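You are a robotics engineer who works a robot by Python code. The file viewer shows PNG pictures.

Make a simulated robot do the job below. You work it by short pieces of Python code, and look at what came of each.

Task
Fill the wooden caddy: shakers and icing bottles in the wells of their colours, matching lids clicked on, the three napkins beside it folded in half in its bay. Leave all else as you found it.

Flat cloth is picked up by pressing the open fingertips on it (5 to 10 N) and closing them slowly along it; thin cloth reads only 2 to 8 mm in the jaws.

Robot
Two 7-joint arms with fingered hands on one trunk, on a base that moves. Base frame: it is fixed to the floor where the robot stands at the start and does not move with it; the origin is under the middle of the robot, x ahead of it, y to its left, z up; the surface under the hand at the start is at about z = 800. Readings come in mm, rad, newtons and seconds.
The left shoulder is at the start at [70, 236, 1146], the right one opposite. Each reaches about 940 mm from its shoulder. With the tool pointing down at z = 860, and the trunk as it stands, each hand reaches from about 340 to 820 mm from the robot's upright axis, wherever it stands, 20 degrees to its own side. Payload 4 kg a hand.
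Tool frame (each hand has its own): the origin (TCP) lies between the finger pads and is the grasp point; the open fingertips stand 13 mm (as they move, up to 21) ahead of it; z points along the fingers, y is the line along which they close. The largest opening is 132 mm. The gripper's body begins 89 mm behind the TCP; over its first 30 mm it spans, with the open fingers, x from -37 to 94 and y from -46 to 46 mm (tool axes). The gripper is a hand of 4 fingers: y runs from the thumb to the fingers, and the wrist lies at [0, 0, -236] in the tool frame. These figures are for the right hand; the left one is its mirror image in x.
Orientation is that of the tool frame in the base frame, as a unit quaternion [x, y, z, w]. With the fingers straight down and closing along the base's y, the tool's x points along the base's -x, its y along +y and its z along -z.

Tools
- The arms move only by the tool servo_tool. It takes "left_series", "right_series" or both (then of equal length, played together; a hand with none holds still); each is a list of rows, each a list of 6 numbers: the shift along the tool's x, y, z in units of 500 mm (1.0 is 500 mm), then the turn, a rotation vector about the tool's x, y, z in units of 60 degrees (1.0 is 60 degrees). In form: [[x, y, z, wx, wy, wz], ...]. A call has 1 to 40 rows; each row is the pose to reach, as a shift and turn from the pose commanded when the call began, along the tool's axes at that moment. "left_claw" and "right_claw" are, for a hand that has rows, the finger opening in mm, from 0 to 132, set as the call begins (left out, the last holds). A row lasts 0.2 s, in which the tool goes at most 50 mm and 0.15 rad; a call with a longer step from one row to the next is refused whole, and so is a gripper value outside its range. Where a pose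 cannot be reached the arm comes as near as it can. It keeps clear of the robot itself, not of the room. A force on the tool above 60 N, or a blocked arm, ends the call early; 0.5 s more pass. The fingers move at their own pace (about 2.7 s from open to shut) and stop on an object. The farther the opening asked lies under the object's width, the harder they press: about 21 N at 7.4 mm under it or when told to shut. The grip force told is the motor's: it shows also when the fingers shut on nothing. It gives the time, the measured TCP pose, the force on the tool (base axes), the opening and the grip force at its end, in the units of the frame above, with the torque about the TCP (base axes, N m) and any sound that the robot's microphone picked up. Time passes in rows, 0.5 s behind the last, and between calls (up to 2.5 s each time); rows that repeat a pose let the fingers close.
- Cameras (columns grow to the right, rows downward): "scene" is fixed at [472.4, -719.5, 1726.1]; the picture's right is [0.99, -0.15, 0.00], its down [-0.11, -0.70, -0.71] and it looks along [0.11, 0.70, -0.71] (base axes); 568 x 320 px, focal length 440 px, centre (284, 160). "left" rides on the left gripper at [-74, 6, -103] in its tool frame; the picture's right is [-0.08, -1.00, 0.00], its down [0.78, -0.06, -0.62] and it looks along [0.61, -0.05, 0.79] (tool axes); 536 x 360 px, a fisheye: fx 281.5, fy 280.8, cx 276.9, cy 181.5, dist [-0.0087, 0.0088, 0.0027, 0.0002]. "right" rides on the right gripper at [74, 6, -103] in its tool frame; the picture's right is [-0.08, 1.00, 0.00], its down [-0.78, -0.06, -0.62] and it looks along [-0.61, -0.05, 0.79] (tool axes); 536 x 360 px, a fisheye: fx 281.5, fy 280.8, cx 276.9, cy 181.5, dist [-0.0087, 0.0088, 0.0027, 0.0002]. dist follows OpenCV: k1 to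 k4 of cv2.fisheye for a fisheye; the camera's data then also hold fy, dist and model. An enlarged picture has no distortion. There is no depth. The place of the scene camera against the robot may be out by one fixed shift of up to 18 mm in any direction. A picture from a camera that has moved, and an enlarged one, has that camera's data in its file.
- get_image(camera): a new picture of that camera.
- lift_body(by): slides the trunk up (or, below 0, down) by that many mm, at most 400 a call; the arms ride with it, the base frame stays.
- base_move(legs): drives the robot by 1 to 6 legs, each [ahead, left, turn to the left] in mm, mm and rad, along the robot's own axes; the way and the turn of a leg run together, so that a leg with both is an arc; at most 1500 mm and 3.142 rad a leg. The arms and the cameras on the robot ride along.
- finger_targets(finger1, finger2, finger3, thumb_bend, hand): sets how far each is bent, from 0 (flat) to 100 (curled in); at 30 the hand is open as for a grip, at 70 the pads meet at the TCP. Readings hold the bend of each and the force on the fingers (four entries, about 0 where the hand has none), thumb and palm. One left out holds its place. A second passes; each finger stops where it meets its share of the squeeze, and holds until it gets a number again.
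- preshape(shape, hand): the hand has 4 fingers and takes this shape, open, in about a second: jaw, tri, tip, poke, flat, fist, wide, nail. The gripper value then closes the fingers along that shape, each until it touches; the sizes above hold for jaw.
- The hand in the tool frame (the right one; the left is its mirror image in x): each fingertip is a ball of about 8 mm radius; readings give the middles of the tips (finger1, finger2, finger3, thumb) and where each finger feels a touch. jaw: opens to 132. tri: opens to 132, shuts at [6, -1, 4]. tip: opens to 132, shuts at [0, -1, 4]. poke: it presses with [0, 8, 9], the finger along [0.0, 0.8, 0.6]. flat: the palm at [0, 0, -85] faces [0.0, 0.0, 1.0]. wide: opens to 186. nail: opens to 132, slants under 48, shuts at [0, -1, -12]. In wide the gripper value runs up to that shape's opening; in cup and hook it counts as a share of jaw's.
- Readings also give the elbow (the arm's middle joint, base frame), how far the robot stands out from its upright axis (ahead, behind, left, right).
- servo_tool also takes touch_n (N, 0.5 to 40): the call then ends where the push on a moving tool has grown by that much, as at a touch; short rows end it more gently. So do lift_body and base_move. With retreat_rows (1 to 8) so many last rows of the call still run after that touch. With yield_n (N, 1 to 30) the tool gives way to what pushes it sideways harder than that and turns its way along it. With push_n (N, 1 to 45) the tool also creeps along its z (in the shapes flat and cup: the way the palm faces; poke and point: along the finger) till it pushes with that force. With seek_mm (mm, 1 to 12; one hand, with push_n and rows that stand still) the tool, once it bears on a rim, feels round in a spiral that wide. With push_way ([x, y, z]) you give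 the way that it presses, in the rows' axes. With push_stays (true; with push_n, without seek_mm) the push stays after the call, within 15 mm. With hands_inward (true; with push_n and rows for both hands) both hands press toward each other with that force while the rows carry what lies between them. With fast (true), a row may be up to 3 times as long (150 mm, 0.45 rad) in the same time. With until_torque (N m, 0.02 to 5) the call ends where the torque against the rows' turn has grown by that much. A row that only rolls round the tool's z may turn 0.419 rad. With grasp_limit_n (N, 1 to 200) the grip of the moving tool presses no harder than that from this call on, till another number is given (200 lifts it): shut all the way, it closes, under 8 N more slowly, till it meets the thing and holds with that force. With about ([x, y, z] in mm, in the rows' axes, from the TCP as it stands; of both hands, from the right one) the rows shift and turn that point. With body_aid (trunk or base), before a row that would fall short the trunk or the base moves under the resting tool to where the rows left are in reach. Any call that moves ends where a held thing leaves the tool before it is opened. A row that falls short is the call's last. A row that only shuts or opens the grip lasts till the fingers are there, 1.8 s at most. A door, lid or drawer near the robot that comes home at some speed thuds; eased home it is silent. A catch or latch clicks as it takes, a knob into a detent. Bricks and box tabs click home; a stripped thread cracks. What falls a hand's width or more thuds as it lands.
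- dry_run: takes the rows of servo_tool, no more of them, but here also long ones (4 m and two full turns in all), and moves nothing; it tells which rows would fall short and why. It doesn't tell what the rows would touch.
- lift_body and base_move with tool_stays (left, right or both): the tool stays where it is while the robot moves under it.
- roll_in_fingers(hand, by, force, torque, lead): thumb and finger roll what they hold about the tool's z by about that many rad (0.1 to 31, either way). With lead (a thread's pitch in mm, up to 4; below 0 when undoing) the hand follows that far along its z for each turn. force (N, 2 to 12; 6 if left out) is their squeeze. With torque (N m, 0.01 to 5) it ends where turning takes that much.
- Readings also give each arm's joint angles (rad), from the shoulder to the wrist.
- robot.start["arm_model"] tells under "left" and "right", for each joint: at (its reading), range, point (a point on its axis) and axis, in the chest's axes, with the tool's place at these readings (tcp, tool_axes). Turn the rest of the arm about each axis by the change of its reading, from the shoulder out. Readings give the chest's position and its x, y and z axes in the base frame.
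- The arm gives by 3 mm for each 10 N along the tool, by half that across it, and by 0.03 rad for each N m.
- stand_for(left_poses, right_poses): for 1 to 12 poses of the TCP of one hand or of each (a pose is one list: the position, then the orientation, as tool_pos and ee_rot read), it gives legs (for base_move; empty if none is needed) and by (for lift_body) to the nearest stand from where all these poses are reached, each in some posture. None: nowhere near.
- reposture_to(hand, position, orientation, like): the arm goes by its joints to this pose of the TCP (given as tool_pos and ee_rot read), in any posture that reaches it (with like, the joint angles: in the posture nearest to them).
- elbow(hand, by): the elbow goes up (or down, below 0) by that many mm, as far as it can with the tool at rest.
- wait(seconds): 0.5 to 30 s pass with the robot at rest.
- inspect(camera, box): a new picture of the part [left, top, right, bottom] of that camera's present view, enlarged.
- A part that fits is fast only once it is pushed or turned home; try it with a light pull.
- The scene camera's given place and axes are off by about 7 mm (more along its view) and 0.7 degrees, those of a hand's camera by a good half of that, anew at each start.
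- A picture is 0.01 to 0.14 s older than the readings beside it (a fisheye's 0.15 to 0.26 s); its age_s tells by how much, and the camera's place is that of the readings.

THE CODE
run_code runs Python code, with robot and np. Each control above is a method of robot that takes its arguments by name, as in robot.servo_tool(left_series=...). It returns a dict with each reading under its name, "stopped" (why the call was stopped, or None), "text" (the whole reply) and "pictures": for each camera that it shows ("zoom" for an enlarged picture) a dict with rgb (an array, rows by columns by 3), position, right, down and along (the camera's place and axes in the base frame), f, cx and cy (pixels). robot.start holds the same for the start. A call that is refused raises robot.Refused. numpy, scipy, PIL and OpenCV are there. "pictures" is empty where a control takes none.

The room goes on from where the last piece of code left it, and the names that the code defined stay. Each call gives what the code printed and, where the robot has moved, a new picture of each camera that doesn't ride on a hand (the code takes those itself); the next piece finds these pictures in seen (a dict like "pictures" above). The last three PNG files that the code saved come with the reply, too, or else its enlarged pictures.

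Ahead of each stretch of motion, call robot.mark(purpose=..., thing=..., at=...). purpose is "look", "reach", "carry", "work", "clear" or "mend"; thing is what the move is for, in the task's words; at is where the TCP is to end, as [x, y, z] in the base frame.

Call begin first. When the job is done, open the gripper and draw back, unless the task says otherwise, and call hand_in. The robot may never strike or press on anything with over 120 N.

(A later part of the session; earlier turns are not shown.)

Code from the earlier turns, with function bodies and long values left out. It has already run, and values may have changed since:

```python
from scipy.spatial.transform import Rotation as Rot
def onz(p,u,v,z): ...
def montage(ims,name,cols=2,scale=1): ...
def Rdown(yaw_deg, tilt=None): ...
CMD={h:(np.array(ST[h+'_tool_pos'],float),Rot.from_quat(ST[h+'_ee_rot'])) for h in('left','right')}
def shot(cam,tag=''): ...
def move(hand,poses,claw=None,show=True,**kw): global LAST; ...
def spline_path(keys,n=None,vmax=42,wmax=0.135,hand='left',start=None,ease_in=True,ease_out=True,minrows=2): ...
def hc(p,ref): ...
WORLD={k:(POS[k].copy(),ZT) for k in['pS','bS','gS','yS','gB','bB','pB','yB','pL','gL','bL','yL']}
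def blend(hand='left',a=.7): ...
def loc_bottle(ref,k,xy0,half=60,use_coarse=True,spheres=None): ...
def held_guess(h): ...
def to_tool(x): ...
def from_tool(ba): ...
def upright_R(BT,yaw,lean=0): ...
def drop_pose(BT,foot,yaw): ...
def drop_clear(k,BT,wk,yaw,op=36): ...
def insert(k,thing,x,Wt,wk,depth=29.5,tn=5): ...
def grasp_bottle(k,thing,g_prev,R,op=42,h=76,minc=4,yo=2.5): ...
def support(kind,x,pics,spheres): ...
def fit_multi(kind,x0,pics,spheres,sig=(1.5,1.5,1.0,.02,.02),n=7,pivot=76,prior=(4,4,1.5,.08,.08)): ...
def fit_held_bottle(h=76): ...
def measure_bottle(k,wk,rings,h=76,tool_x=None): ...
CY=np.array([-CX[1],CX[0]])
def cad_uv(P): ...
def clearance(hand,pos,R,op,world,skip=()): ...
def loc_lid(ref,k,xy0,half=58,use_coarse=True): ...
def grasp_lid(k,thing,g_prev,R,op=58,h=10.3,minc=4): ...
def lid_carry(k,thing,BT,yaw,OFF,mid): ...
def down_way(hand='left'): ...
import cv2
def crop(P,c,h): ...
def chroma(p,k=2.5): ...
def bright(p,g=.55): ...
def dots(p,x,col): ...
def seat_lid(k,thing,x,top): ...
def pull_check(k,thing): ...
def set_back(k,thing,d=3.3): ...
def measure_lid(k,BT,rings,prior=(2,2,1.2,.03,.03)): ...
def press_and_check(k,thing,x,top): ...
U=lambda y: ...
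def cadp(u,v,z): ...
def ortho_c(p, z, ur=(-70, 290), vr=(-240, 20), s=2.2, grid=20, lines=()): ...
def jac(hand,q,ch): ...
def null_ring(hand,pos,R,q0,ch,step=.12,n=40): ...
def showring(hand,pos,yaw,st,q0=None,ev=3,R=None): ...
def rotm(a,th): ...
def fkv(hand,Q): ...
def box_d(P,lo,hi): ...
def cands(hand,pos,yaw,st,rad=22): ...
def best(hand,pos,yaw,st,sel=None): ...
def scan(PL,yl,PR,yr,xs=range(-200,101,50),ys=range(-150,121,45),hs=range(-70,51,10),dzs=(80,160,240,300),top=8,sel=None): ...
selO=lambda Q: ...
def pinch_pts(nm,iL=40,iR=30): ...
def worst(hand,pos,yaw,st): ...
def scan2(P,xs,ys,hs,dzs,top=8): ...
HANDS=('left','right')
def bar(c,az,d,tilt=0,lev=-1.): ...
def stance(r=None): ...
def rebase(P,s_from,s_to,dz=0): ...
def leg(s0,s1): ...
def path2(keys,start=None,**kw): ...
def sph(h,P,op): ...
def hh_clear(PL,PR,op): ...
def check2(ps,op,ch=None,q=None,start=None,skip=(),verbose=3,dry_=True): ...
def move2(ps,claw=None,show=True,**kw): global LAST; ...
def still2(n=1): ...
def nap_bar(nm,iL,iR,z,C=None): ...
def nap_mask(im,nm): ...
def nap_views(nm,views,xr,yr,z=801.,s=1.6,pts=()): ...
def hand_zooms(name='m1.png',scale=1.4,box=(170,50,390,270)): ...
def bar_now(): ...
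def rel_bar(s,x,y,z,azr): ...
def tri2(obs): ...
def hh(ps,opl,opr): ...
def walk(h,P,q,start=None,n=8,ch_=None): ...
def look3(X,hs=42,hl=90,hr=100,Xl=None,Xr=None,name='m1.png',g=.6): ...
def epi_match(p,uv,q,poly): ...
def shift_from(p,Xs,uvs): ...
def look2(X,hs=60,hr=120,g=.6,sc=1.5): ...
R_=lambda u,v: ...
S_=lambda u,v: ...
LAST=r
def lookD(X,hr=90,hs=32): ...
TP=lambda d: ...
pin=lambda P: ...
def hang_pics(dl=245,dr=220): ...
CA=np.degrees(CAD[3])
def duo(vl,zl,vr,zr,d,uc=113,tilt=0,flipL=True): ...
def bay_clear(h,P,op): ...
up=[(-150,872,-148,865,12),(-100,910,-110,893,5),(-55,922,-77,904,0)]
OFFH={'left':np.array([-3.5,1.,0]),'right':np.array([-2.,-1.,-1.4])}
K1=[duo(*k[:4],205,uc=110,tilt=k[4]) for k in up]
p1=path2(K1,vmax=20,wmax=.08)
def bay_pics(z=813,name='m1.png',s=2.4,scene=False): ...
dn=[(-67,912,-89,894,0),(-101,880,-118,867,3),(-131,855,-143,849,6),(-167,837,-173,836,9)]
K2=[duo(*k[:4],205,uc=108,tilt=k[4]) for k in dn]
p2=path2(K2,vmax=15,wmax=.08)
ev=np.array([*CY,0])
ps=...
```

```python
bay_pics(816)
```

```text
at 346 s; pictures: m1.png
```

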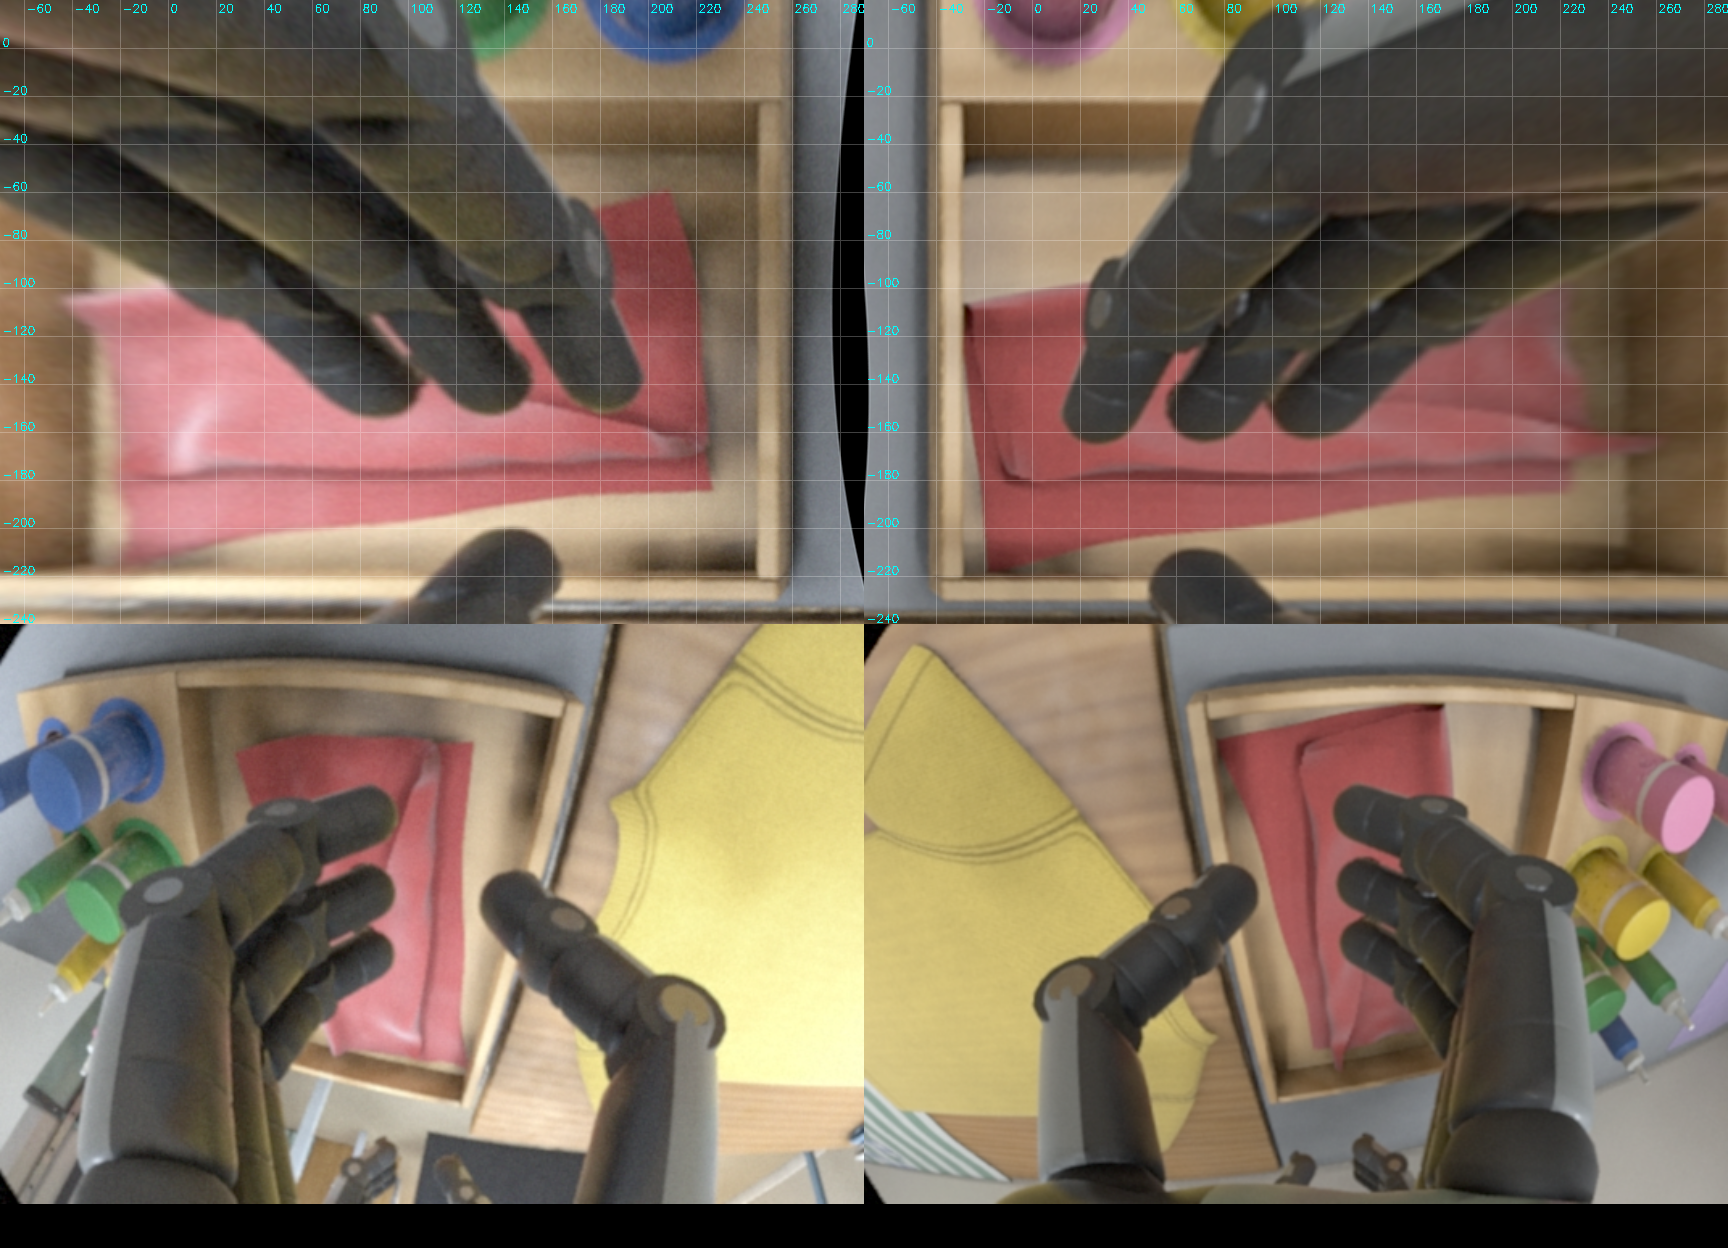

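```python
zs=[]
for cam,box in [('left',[200,50,330,180]),('left',[190,170,320,300]),('right',[200,30,350,180]),('right',[220,170,350,300])]:
    z=robot.inspect(camera=cam,box=box)['pictures']['zoom'];zs.append(z);print(z['rgb'].shape)
montage([cv2.resize(bright(z,.75)['rgb'],(760,760),interpolation=cv2.INTER_CUBIC) for z in zs],'m1.png',cols=2)
```

```text
(536, 536, 3)
(536, 536, 3)
(536, 536, 3)
(536, 536, 3)
at 346 s; pictures: m1.png
```

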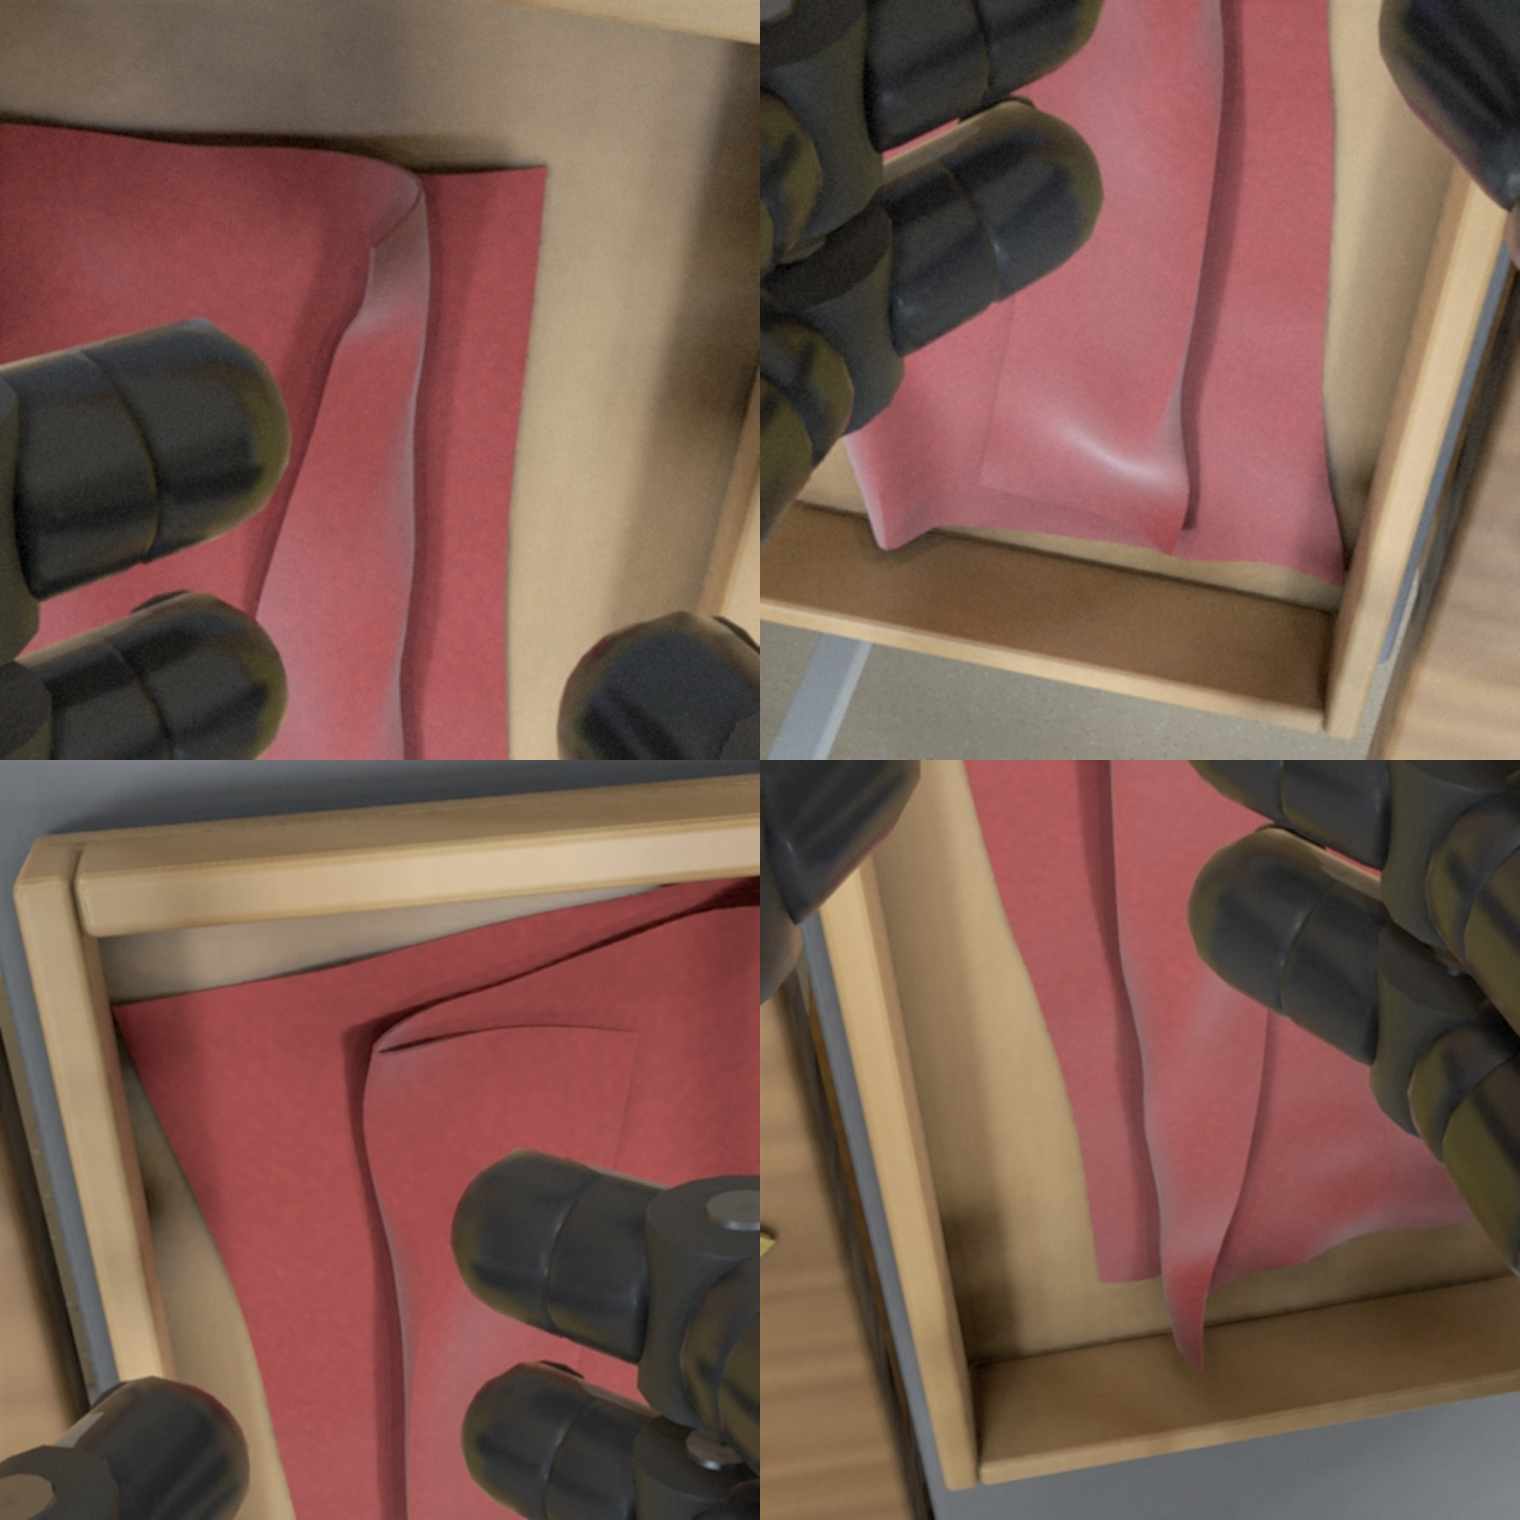

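```python
VL=shot('left');VR=shot('right')
zc=[hc(z,r) for z,r in zip(zs,[VL,VL,VR,VR])]
for z,h in zip(zc,['left','left','right','right']): z['position']=z['position']-OFFH[h]
k=536/760
def T2(a,b):
    X,e=tri2([(zc[a[0]],(a[1]*k,a[2]*k)),(zc[b[0]],(b[1]*k,b[2]*k))]);return np.round(cad_uv(X),1),round(X[2],1),e
print('lower L',T2((0,547,166),(3,341,522)))
print('lower R',T2((1,583,583),(2,113,247)))
print('top L corner',T2((0,373,247),(3,443,610)))
print('top L hem',T2((0,420,185),(3,443,610)))
print('top L kink',T2((0,340,340),(3,458,505)))
print('top R corner',T2((1,220,487),(2,638,272)))
print('hem R end',T2((1,412,555),(2,378,290)))
for z in zc: print(np.round(cad_uv(z['position'])),z['position'][2].round())
for nm,i,pts in [('edge',0,[(373,247),(365,295),(338,345),(310,440),(285,520),(258,615)]),('hem',0,[(420,185),(430,290),(415,410),(413,560),(402,680),(405,755)]),('edgeR',3,[(443,610),(458,505),(480,440),(500,350),(512,252)]),('hemR',3,[(415,560),(400,460),(382,330),(360,200),(352,20)]),('edge',2,[(638,272),(620,390),(580,595)]),('hem',2,[(378,290),(363,360),(385,470),(405,600),(407,750)]),('edge',1,[(220,487),(240,390),(256,298)])]:
    print(nm,i)
    for zz in (816,826,836): print('  ',zz,[tuple(np.round(cad_uv(np.ravel(onz(zc[i],u*k,v*k,zz))))[:2].astype(int).tolist()) for u,v in pts])
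```

```text
lower L (array([[ 227. ],
       [-184.8]]), np.float64(814.1), [0.2, 0.2])
lower R (array([[ -18.7],
       [-217.4]]), np.float64(816.4), [1.3, 1.3])
top L corner (array([[ 222.6],
       [-167.1]]), np.float64(843.5), [0.1, 0.1])
top L hem (array([[ 229.1],
       [-168.8]]), np.float64(839.0), [2.5, 2.5])
top L kink (array([[ 205. ],
       [-161.1]]), np.float64(830.3), [0.2, 0.2])
top R corner (array([[  -6.9],
       [-131.9]]), np.float64(818.0), [0.9, 0.9])
hem R end (array([[ -10. ],
       [-177.4]]), np.float64(823.7), [0.5, 0.5])
[[ 282.]
 [-197.]] 1019.0
[[ 282.]
 [-197.]] 1019.0
[[ -71.]
 [-204.]] 1026.0
[[ -71.]
 [-204.]] 1026.0
edge 0
   816 [([213], [-162]), ([206], [-162]), ([198], [-158]), ([183], [-155]), ([168], [-152]), ([150], [-148])]
   826 [([217], [-164]), ([210], [-163]), ([202], [-160]), ([188], [-157]), ([174], [-154]), ([156], [-150])]
   836 [([220], [-166]), ([214], [-165]), ([207], [-162]), ([193], [-159]), ([180], [-156]), ([163], [-153])]
hem 0
   816 [([222], [-168]), ([209], [-171]), ([190], [-170]), ([165], [-173]), ([142], [-173]), ([127], [-175])]
   826 [([225], [-169]), ([212], [-172]), ([195], [-172]), ([171], [-174]), ([149], [-174]), ([134], [-176])]
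   836 [([228], [-171]), ([216], [-173]), ([199], [-173]), ([177], [-175]), ([156], [-175]), ([142], [-177])]
edgeR 3
   816 [([267], [-162]), ([225], [-158]), ([203], [-153]), ([174], [-149]), ([145], [-147])]
   826 [([251], [-164]), ([211], [-160]), ([190], [-155]), ([162], [-151]), ([135], [-149])]
   836 [([234], [-166]), ([197], [-162]), ([177], [-158]), ([151], [-154]), ([125], [-152])]
hemR 3
   816 [([244], [-168]), ([205], [-171]), ([162], [-174]), ([125], [-177]), ([83], [-176])]
   826 [([229], [-170]), ([192], [-172]), ([151], [-175]), ([116], [-178]), ([76], [-177])]
   836 [([214], [-172]), ([179], [-174]), ([140], [-176]), ([107], [-179]), ([69], [-179])]
edge 2
   816 [([-6], [-132]), ([14], [-134]), ([55], [-140])]
   826 [([-9], [-136]), ([10], [-137]), ([49], [-143])]
   836 [([-12], [-139]), ([6], [-141]), ([43], [-146])]
hem 2
   816 [([-8], [-177]), ([4], [-180]), ([24], [-178]), ([52], [-175]), ([88], [-176])]
   826 [([-11], [-178]), ([0], [-181]), ([20], [-179]), ([46], [-177]), ([81], [-178])]
   836 [([-14], [-179]), ([-3], [-182]), ([15], [-180]), ([40], [-178]), ([73], [-179])]
edge 1
   816 [([-10], [-130]), ([25], [-135]), ([55], [-138])]
   826 [([4], [-133]), ([38], [-138]), ([66], [-141])]
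   836 [([19], [-137]), ([51], [-141]), ([77], [-144])]
at 346 s; pictures: none, as the robot has not moved
```

```python
print([k for k in LAST if k.startswith('left')])
print(LAST['text'][:1800])
robot.mark(purpose='mend',thing='turned-back hem of the red napkin',at=[float(x) for x in cadp(185,-150,835)])
r=robot.finger_targets(thumb_bend=8,hand='left');LAST=r
print(r['text'][:1500])
```

```text
['left_tool_pos', 'left_ee_rot', 'left_ft_force', 'left_moment', 'left_opening', 'left_grip_force', 'left_shape', 'left_bend', 'left_finger forces', 'left_fingertips', 'left_joint angles', 'left_elbow', "left joints allow a turn about the tool's z of"]
clock: 345.5
left_tool_pos: [516.6, -382.0, 921.3]
left_ee_rot: [-0.047, 0.996, 0.078, -0.001]
left_ft_force: [2.2, 0.5, -0.6]
left_moment: [-0.05, 0.36, 0.06]
left_opening: 22.8
left_grip_force: 0.0
left_shape: jaw
left_bend: [63.0, 63.0, 63.0, 63.0]
left_finger forces: [0.0, 0.0, 0.0, 0.0, 0.1, 0.1]
left_fingertips: [[-22.5, 19.1, 5.2], [0.1, 19.1, 4.6], [22.2, 18.8, 5.0], [0.7, -21.2, 2.5]]
left_joint angles: [1.662, 0.03, -2.169, 1.154, -1.197, 0.374, -1.147]
left_elbow: [510.8, -164.0, 1355.1]
right_tool_pos: [312.4, -403.2, 918.4]
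right_ee_rot: [-0.043, 0.996, 0.078, -0.004]
right_ft_force: [-0.6, 0.4, 0.2]
right_moment: [-0.09, -0.06, 0.01]
right_opening: 22.4
right_grip_force: 0.1
right_shape: jaw
right_bend: [63.0, 63.0, 63.0, 63.0]
right_finger forces: [0.1, 0.0, 0.0, 0.1, 0.0, 0.0]
right_fingertips: [[22.9, 19.1, 5.0], [0.0, 19.0, 4.5], [-22.5, 19.0, 4.8], [0.2, -21.1, 3.9]]
right_joint angles: [1.705, 0.433, -2.117, 1.871, -0.988, 0.108, 0.545]
right_elbow: [92.9, -562.2, 1368.0]
left joints allow a turn about the tool's z of: [2.094, -4.189]
right joints allow a turn about the tool's z of: [2.618, -3.665]
trunk travel left (down, up): [-820.0, 120.0]
robot x, y, heading: [57.6, -30.2, -0.776]
stands out: [660.0, 290.0, 310.0, 430.0]
chest position: [61.4, -34.9, 1340.3]
chest axes: [[0.7174, -0.6966, -0.0043], [0.6966, 0.7174, 0.0005], [0.0027, -0.0034, 1.0]]
stops so far: 1, the hardest at 60 N
clock: 346.8
left_tool_pos: [516.8, -381.9, 921.3]
left_ee_rot: [-0.047, 0.996, 0.078, -0.001]
left_ft_force: [2.4, 0.4, -0.4]
left_mean force: [2.28, 0.44, -0.51]
left_moment: [-0.04, 0.4, 0.06]
left_opening: 56.4
left_grip_force: 0.1
left_shape: fingers
left_bend: [63.0, 63.0, 63.0, 51.0]
left_finger forces: [0.1, 0.1, 0.0, 0.1, 0.1, 0.1]
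left_fingertips: [[-22.5, 19.1, 5.2], [0.1, 19.1, 4.6], [22.2, 18.8, 5.0], [-0.3, -48.4, 6.6]]
left_joint angles: [1.662, 0.03, -2.169, 1.154, -1.197, 0.374, -1.147]
left_elbow: [510.8, -164.0, 1355.1]
right_tool_pos: [312.4, -403.1, 918.4]
right_ee_rot: [-0.043, 0.996, 0.078, -0.004]
right_ft_force: [-0.4, 0.2, 0.3]
right_mean force: [-0.4, 0.26, 0.2]
right_moment: [-0.07, -0.04, 0.02]
right_opening: 22.4
right_grip_force: 0.1
right_shape: jaw
right_bend: [63.0, 63.0, 63.0, 63.0]
right_finger forces: [0.1, 0.0, 0.0, 0.0, 0.1, 0.0]
right_fingertips: [[22.9, 19.1, 5.0], [0.0, 19.0, 4.5], [-22.5, 19.0, 4.8], [0.2, -21.1, 3.9]]
right_joint angles: [1.705, 0.433, -2.117, 1.871, -0.988, 0.108, 0.545]
right_elbow: [92.9, -562.2, 1368.0]
trunk travel left (down, up): [-820.0, 120.0]
robot x, y, heading: [57.6, -30.2, -0.776]
stands out: [660.0, 290.0, 310.0, 430.0]
chest position: [61.4, -34.8, 1340.3]
chest axes: [[0.7174, -0.6966, -0.0043], [0.6966, 0.7174, 0.0005], [0.0027, -0.0033, 1.0]]
stops so far: 1, the hardest at 60 N
at 347 s; pictures: scene
```

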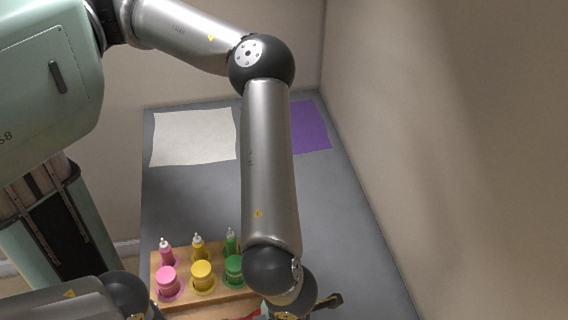

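```python
r=robot.get_image(camera='left');print(r['text'][:900]);print([k for k in r])
montage([bright(r['pictures']['left'],.7)['rgb']],'m1.png',cols=1,scale=1.6)
```

```text
taken
['stopped', 'text', 'taken', 'pictures']
at 347 s; pictures: m1.png
```

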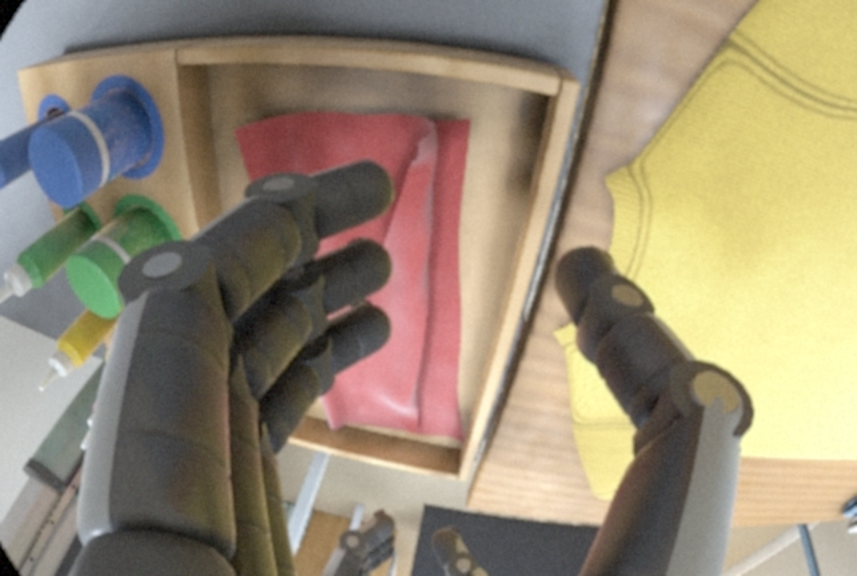

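```python
def tipP(h,u,v,z,tilt=-8,yaw=0.,tip=(0,19.1,4.6)):
    a=np.radians(CA+yaw);R=Rot.from_rotvec(np.array([np.cos(a),np.sin(a),0])*np.radians(tilt))*Rdown(CA+yaw)
    return (cadp(u,v,z)+OFFH[h]-R.apply(tip),R)
Ph=tipP('left',184,-131,858)
ps=spline_path([Ph],hand='left',vmax=22,wmax=.07)
full=ps+[tipP('left',184,-131,827),tipP('left',184,-160,830),tipP('left',184,-192,831)]
check2({'left':full,'right':[CMD['right']]*len(full)},22,skip=tuple(WORLD) if isinstance(WORLD,dict) else (),verbose=2)
print([bay_clear('left',P,22) for P in full])
print(WORLD)
```

```text
left 1 [ 513. -378.  915.] [ 1.65  0.06 -2.16  1.2  -1.16  0.33 -1.13] 0 [ 519. -158. 1351.]
   left 3 [ 501. -363.  891.] [ 1.63  0.21 -2.13  1.44 -1.04  0.12 -1.05] 0 [ 552. -120. 1343.]
   left 5 [ 489. -349.  870.] [ 1.59  0.31 -2.13  1.6  -0.91 -0.05 -1.03] 0 [ 572.  -89. 1331.]
   left 7 [ 487. -346.  834.] [ 1.52  0.31 -2.16  1.57 -0.84 -0.11 -1.06] 0 [ 571.  -88. 1307.]
   left 9 [ 491. -407.  838.] [ 1.5   0.16 -2.14  1.32 -0.87  0.01 -1.1 ] 0 [ 540. -131. 1301.]
left ik err 0.3 elbow-wall 239 joint margin [1.32 0.46 0.4  0.89 0.3  1.68 1.87] clear (np.float64(-9.559999999999999), 'caddy')
   right 1 [ 312. -403.  918.] [ 1.7   0.43 -2.12  1.85 -0.99  0.12  0.53] 0 [  95. -563. 1366.]
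   right 3 [ 312. -403.  918.] [ 1.7   0.43 -2.12  1.85 -0.99  0.12  0.53] 0 [  95. -563. 1366.]
   right 5 [ 312. -403.  918.] [ 1.7   0.43 -2.12  1.85 -0.99  0.12  0.53] 0 [  95. -563. 1366.]
   right 7 [ 312. -403.  918.] [ 1.7   0.43 -2.12  1.85 -0.99  0.12  0.53] 0 [  95. -563. 1366.]
   right 9 [ 312. -403.  918.] [ 1.7   0.43 -2.12  1.85 -0.99  0.12  0.53] 0 [  95. -563. 1366.]
right ik err 0.0 elbow-wall 746 joint margin [1.27 0.83 0.45 0.66 0.48 1.89 2.47] clear (np.float64(60.455723855134735), 'caddy')
rows 9 hand-hand 76.5
dry: every row is in reach
[np.float64(59.8), np.float64(51.9), np.float64(45.9), np.float64(39.8), np.float64(37.7), np.float64(37.4), np.float64(6.4), np.float64(7.5), np.float64(-4.6)]
{'pS': (array([ 297.24, -208.25]), 811.8), 'bS': (array([ 512.79, -195.8 ]), 811.8), 'gS': (array([ 441.9 , -198.97]), 811.8), 'yS': (array([ 370.81, -203.98]), 811.8), 'gB': (array([ 437.51, -134.38]), 811.8), 'bB': (array([ 509.53, -129.94]), 811.8), 'pB': (array([ 293.46, -143.27]), 811.8), 'yB': (array([ 365.49, -138.83]), 811.8), 'pL': (array([ 297.24, -208.25]), 878.8), 'gL': (array([ 441.9 , -198.97]), 878.8), 'bL': (array([ 512.79, -195.8 ]), 878.8), 'yL': (array([ 370.81, -203.98]), 878.8)}
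at 347 s; pictures: scene
```

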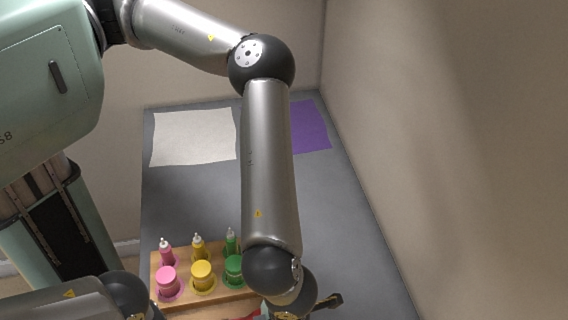

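```python
print(min(clearance('left',P[0],P[1],22,WORLD,('caddy',))[0] for P in full))
r=move('left',ps)
print(r['left_bend'],r['left_fingertips'])
def tips_uvz(r,h):
    T=Rot.from_quat(r[h+'_ee_rot']).apply(np.array(r[h+'_fingertips']))+np.array(r[h+'_tool_pos'])-OFFH[h];u,v=cad_uv(T);return np.column_stack([u,v,T[:,2]]).round(1)
print(tips_uvz(r,'left'))
bay_pics(820)
```

```text
53.229100817181035
t=348.6 stop=None
 left pos=[ 486.5 -345.4  865.8] yaw=3.7 zax=[0.004, -0.138, -0.99] F=[ 2.   0.6 -0.6] M=[-0.09  0.33 -0.05] op=81.5 grip=0.0 q=[ 1.58  0.34 -2.13  1.64 -0.9  -0.1  -1.02]
  left joints allow a turn about the tool's z of: [2.094, -4.363]
  stops so far: 1, the hardest at 60 N
[63.0, 63.0, 63.0, 36.0] [[-22.5, 19.1, 5.2], [0.1, 19.1, 4.6], [22.2, 18.8, 5.0], [0.3, -74.4, 1.5]]
[[ 206.1 -130.5  857.9]
 [ 183.5 -130.5  858.6]
 [ 161.4 -130.9  858.4]
 [ 183.6 -222.7  874.6]]
at 349 s; pictures: scene, m1.png
```

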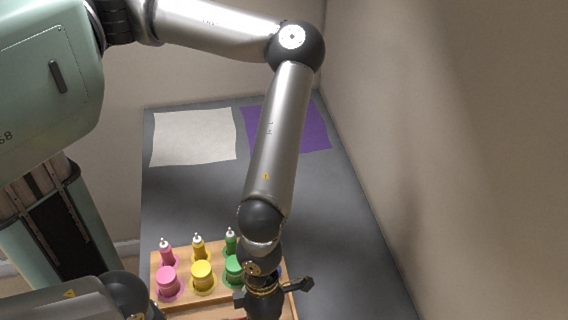

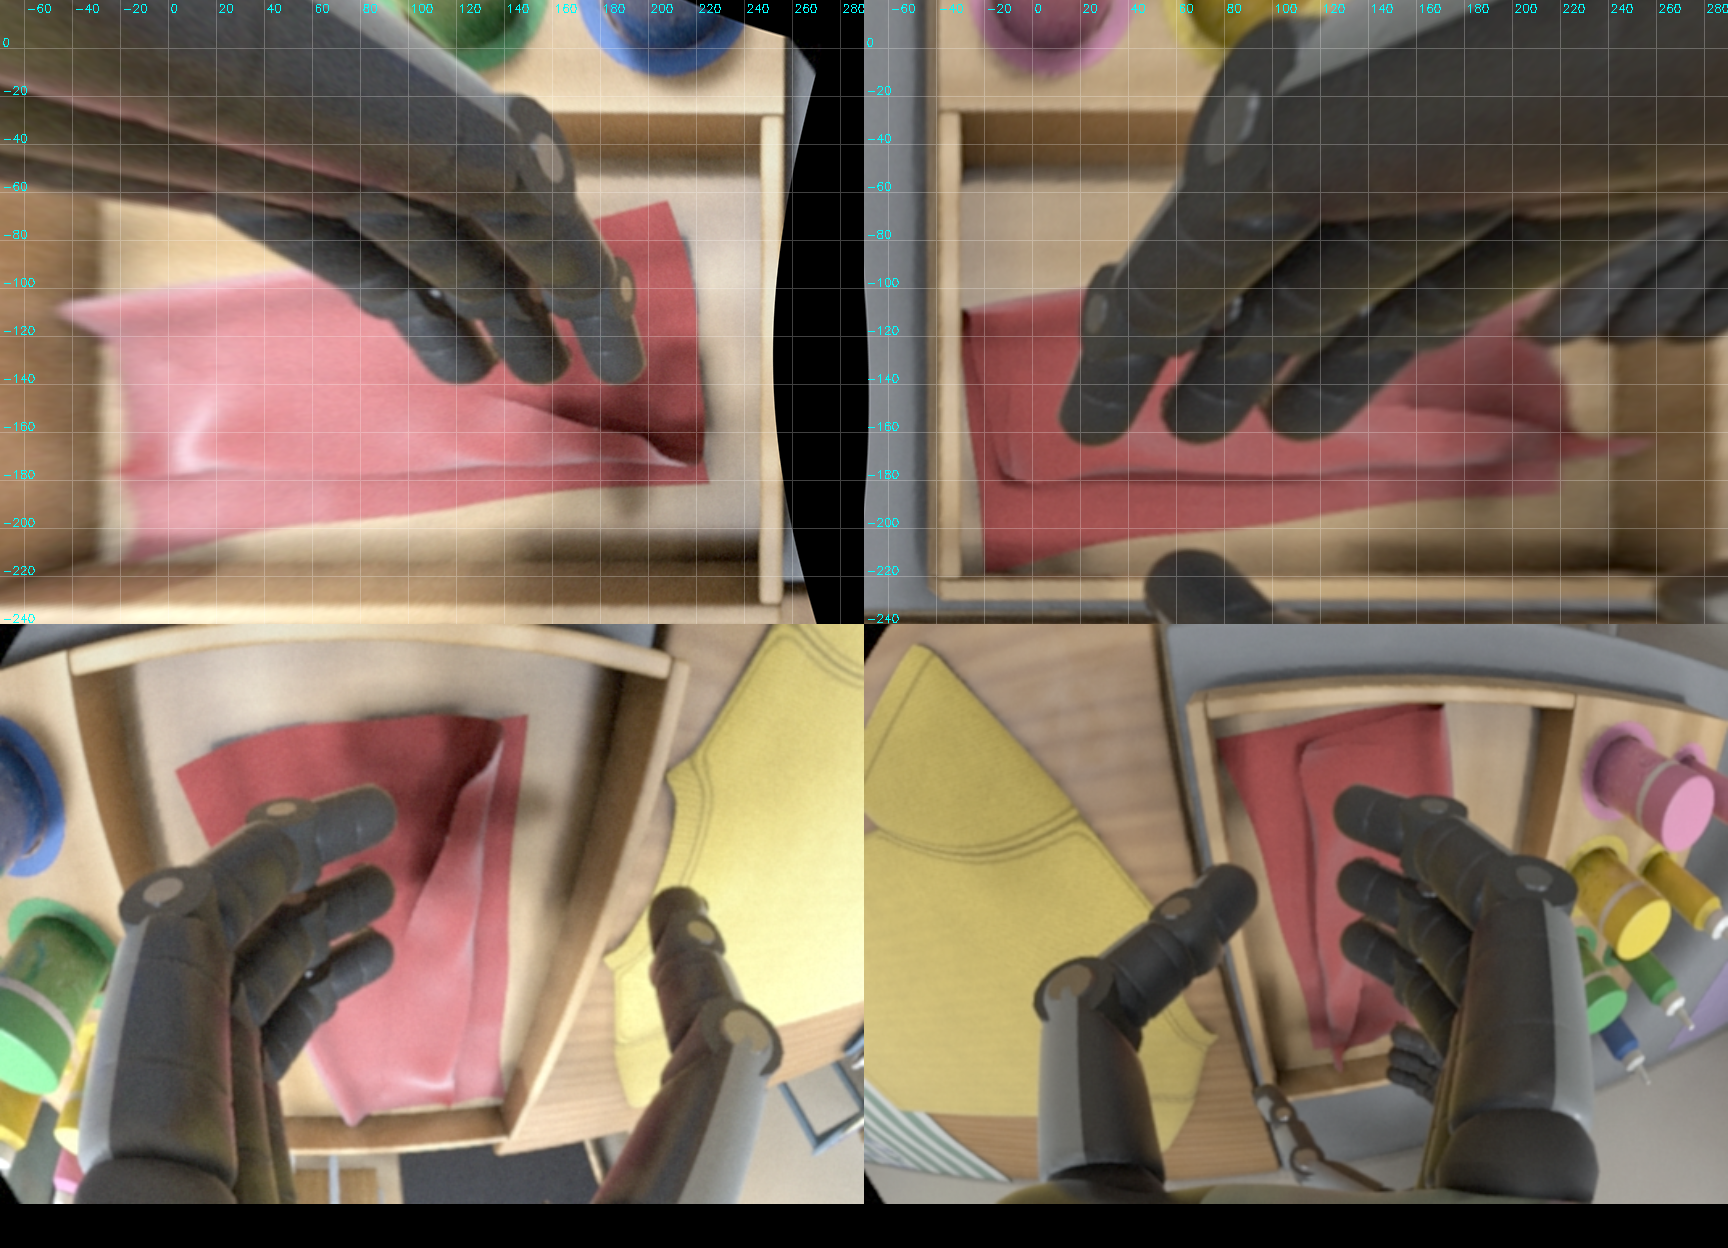

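```python
robot.mark(purpose='work',thing='turn out the hem of the red napkin',at=[float(x) for x in cadp(168,-208,840)])
keys=[tipP('left',188,-136,834,-14,-14),tipP('left',187,-143,826.5,-14,-16),tipP('left',182,-158,827,-14,-14),tipP('left',175,-175,830,-14,-6),tipP('left',170,-191,829,-14,0)]
ps=spline_path(keys,hand='left',vmax=9,wmax=.06)
print(len(ps));check2({'left':ps,'right':[CMD['right']]*len(ps)},22,skip=('caddy',),verbose=0)
r=move('left',ps,touch_n=6)
print(r['left_bend'],r['left_finger forces']);print(tips_uvz(r,'left'))
bay_pics(818)
```

```text
13
left ik err 0.1 elbow-wall 229 joint margin [1.39 0.64 0.37 0.87 0.59 1.87 1.63] clear (np.float64(52.54452077485993), 'gL')
right ik err 0.0 elbow-wall 746 joint margin [1.27 0.83 0.45 0.66 0.48 1.89 2.47] clear (np.float64(136.99291225699724), 'pL')
rows 13 hand-hand 70.0
dry: every row is in reach
t=352.7 stop=None
 left pos=[ 475.8 -405.2  837.7] yaw=3.6 zax=[0.011, -0.236, -0.972] F=[-0.4  0.3  0. ] M=[-0.06 -0.05  0.02] op=103.3 grip=0.0 q=[ 1.48  0.25 -2.1   1.48 -0.8  -0.15 -1.09]
  left joints allow a turn about the tool's z of: [2.094, -4.887]
  stops so far: 1, the hardest at 60 N
[63.0, 63.0, 63.0, 24.0] [0.0, 0.1, 0.1, 0.0, 0.1, 0.0]
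[[ 191.8 -190.5  828.1]
 [ 169.2 -190.3  828.7]
 [ 147.1 -190.7  828.5]
 [ 169.1 -298.6  868.8]]
at 353 s; pictures: scene, m1.png
```

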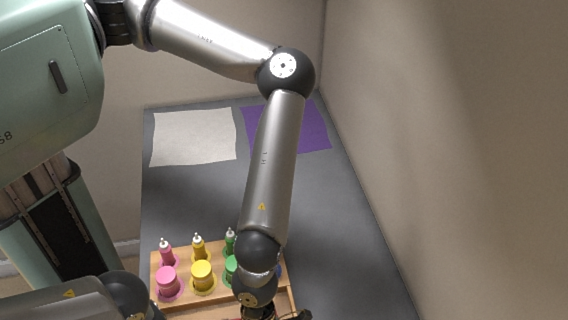

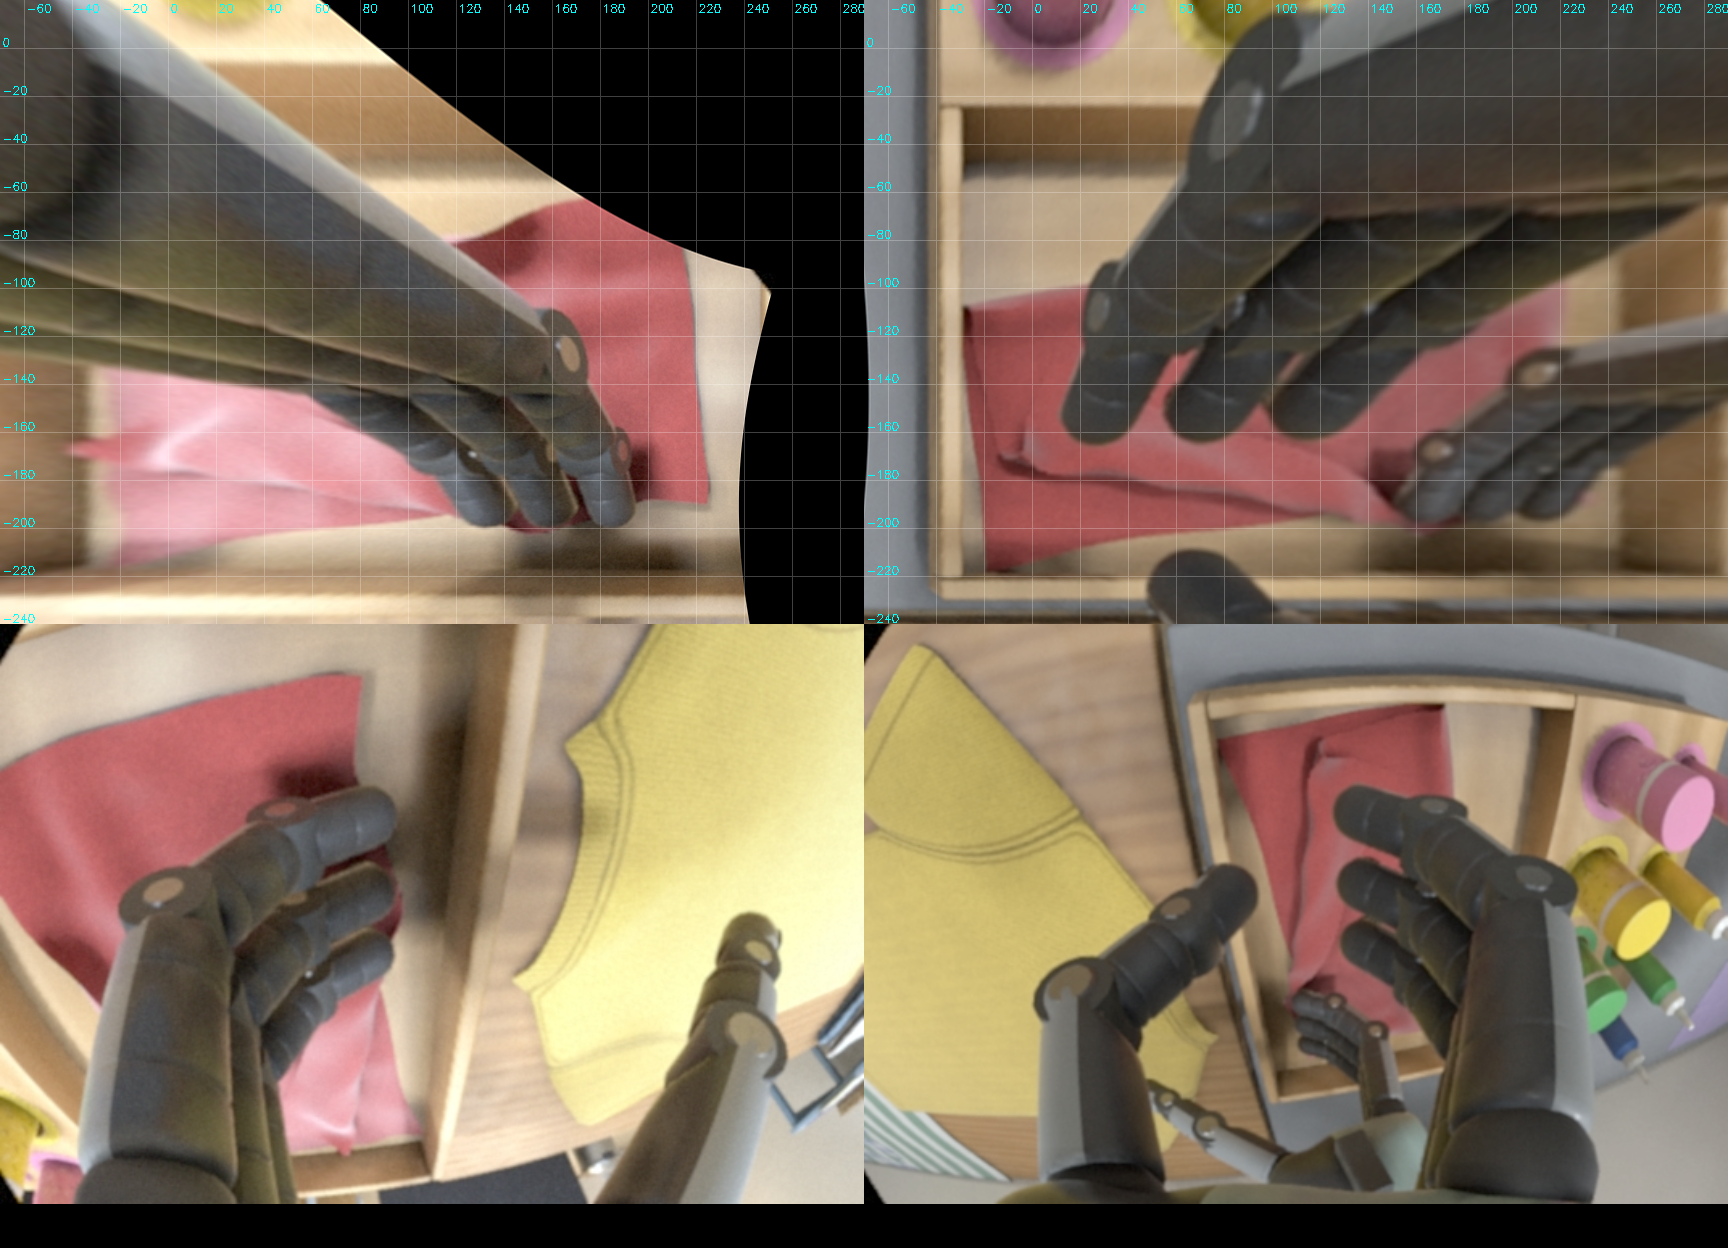

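```python
def bay_zooms(specs,z=820,ur=(-50,260),vr=(-230,-50),s=3.2,name='m1.png',raw=True):
    global ZC
    refs={c:shot(c) for c in set(c for c,_ in specs)};ZC=[]
    for c,box in specs:
        q=hc(robot.inspect(camera=c,box=list(box))['pictures']['zoom'],refs[c]);q['position']=q['position']-OFFH[c];ZC.append(q)
    if raw: montage([cv2.resize(bright(q,.75)['rgb'],(760,int(760*q['rgb'].shape[0]/q['rgb'].shape[1])),interpolation=cv2.INTER_CUBIC) for q in ZC],name,cols=2)
    else: montage([ortho_c(bright(q,.75),z,ur,vr,s=s) for q in ZC],name,cols=1)
    return ZC
bay_zooms([('right',(230,40,370,180)),('right',(225,140,345,260)),('left',(150,210,290,350))]);
zc=ZC
for q in zc: print(np.round(cad_uv(q['position'])).ravel(),q['position'][2].round())
```

```text
[ -70. -204.] 1027.0
[ -70. -204.] 1027.0
[ 241. -181.] 932.0
at 353 s; pictures: m1.png
```

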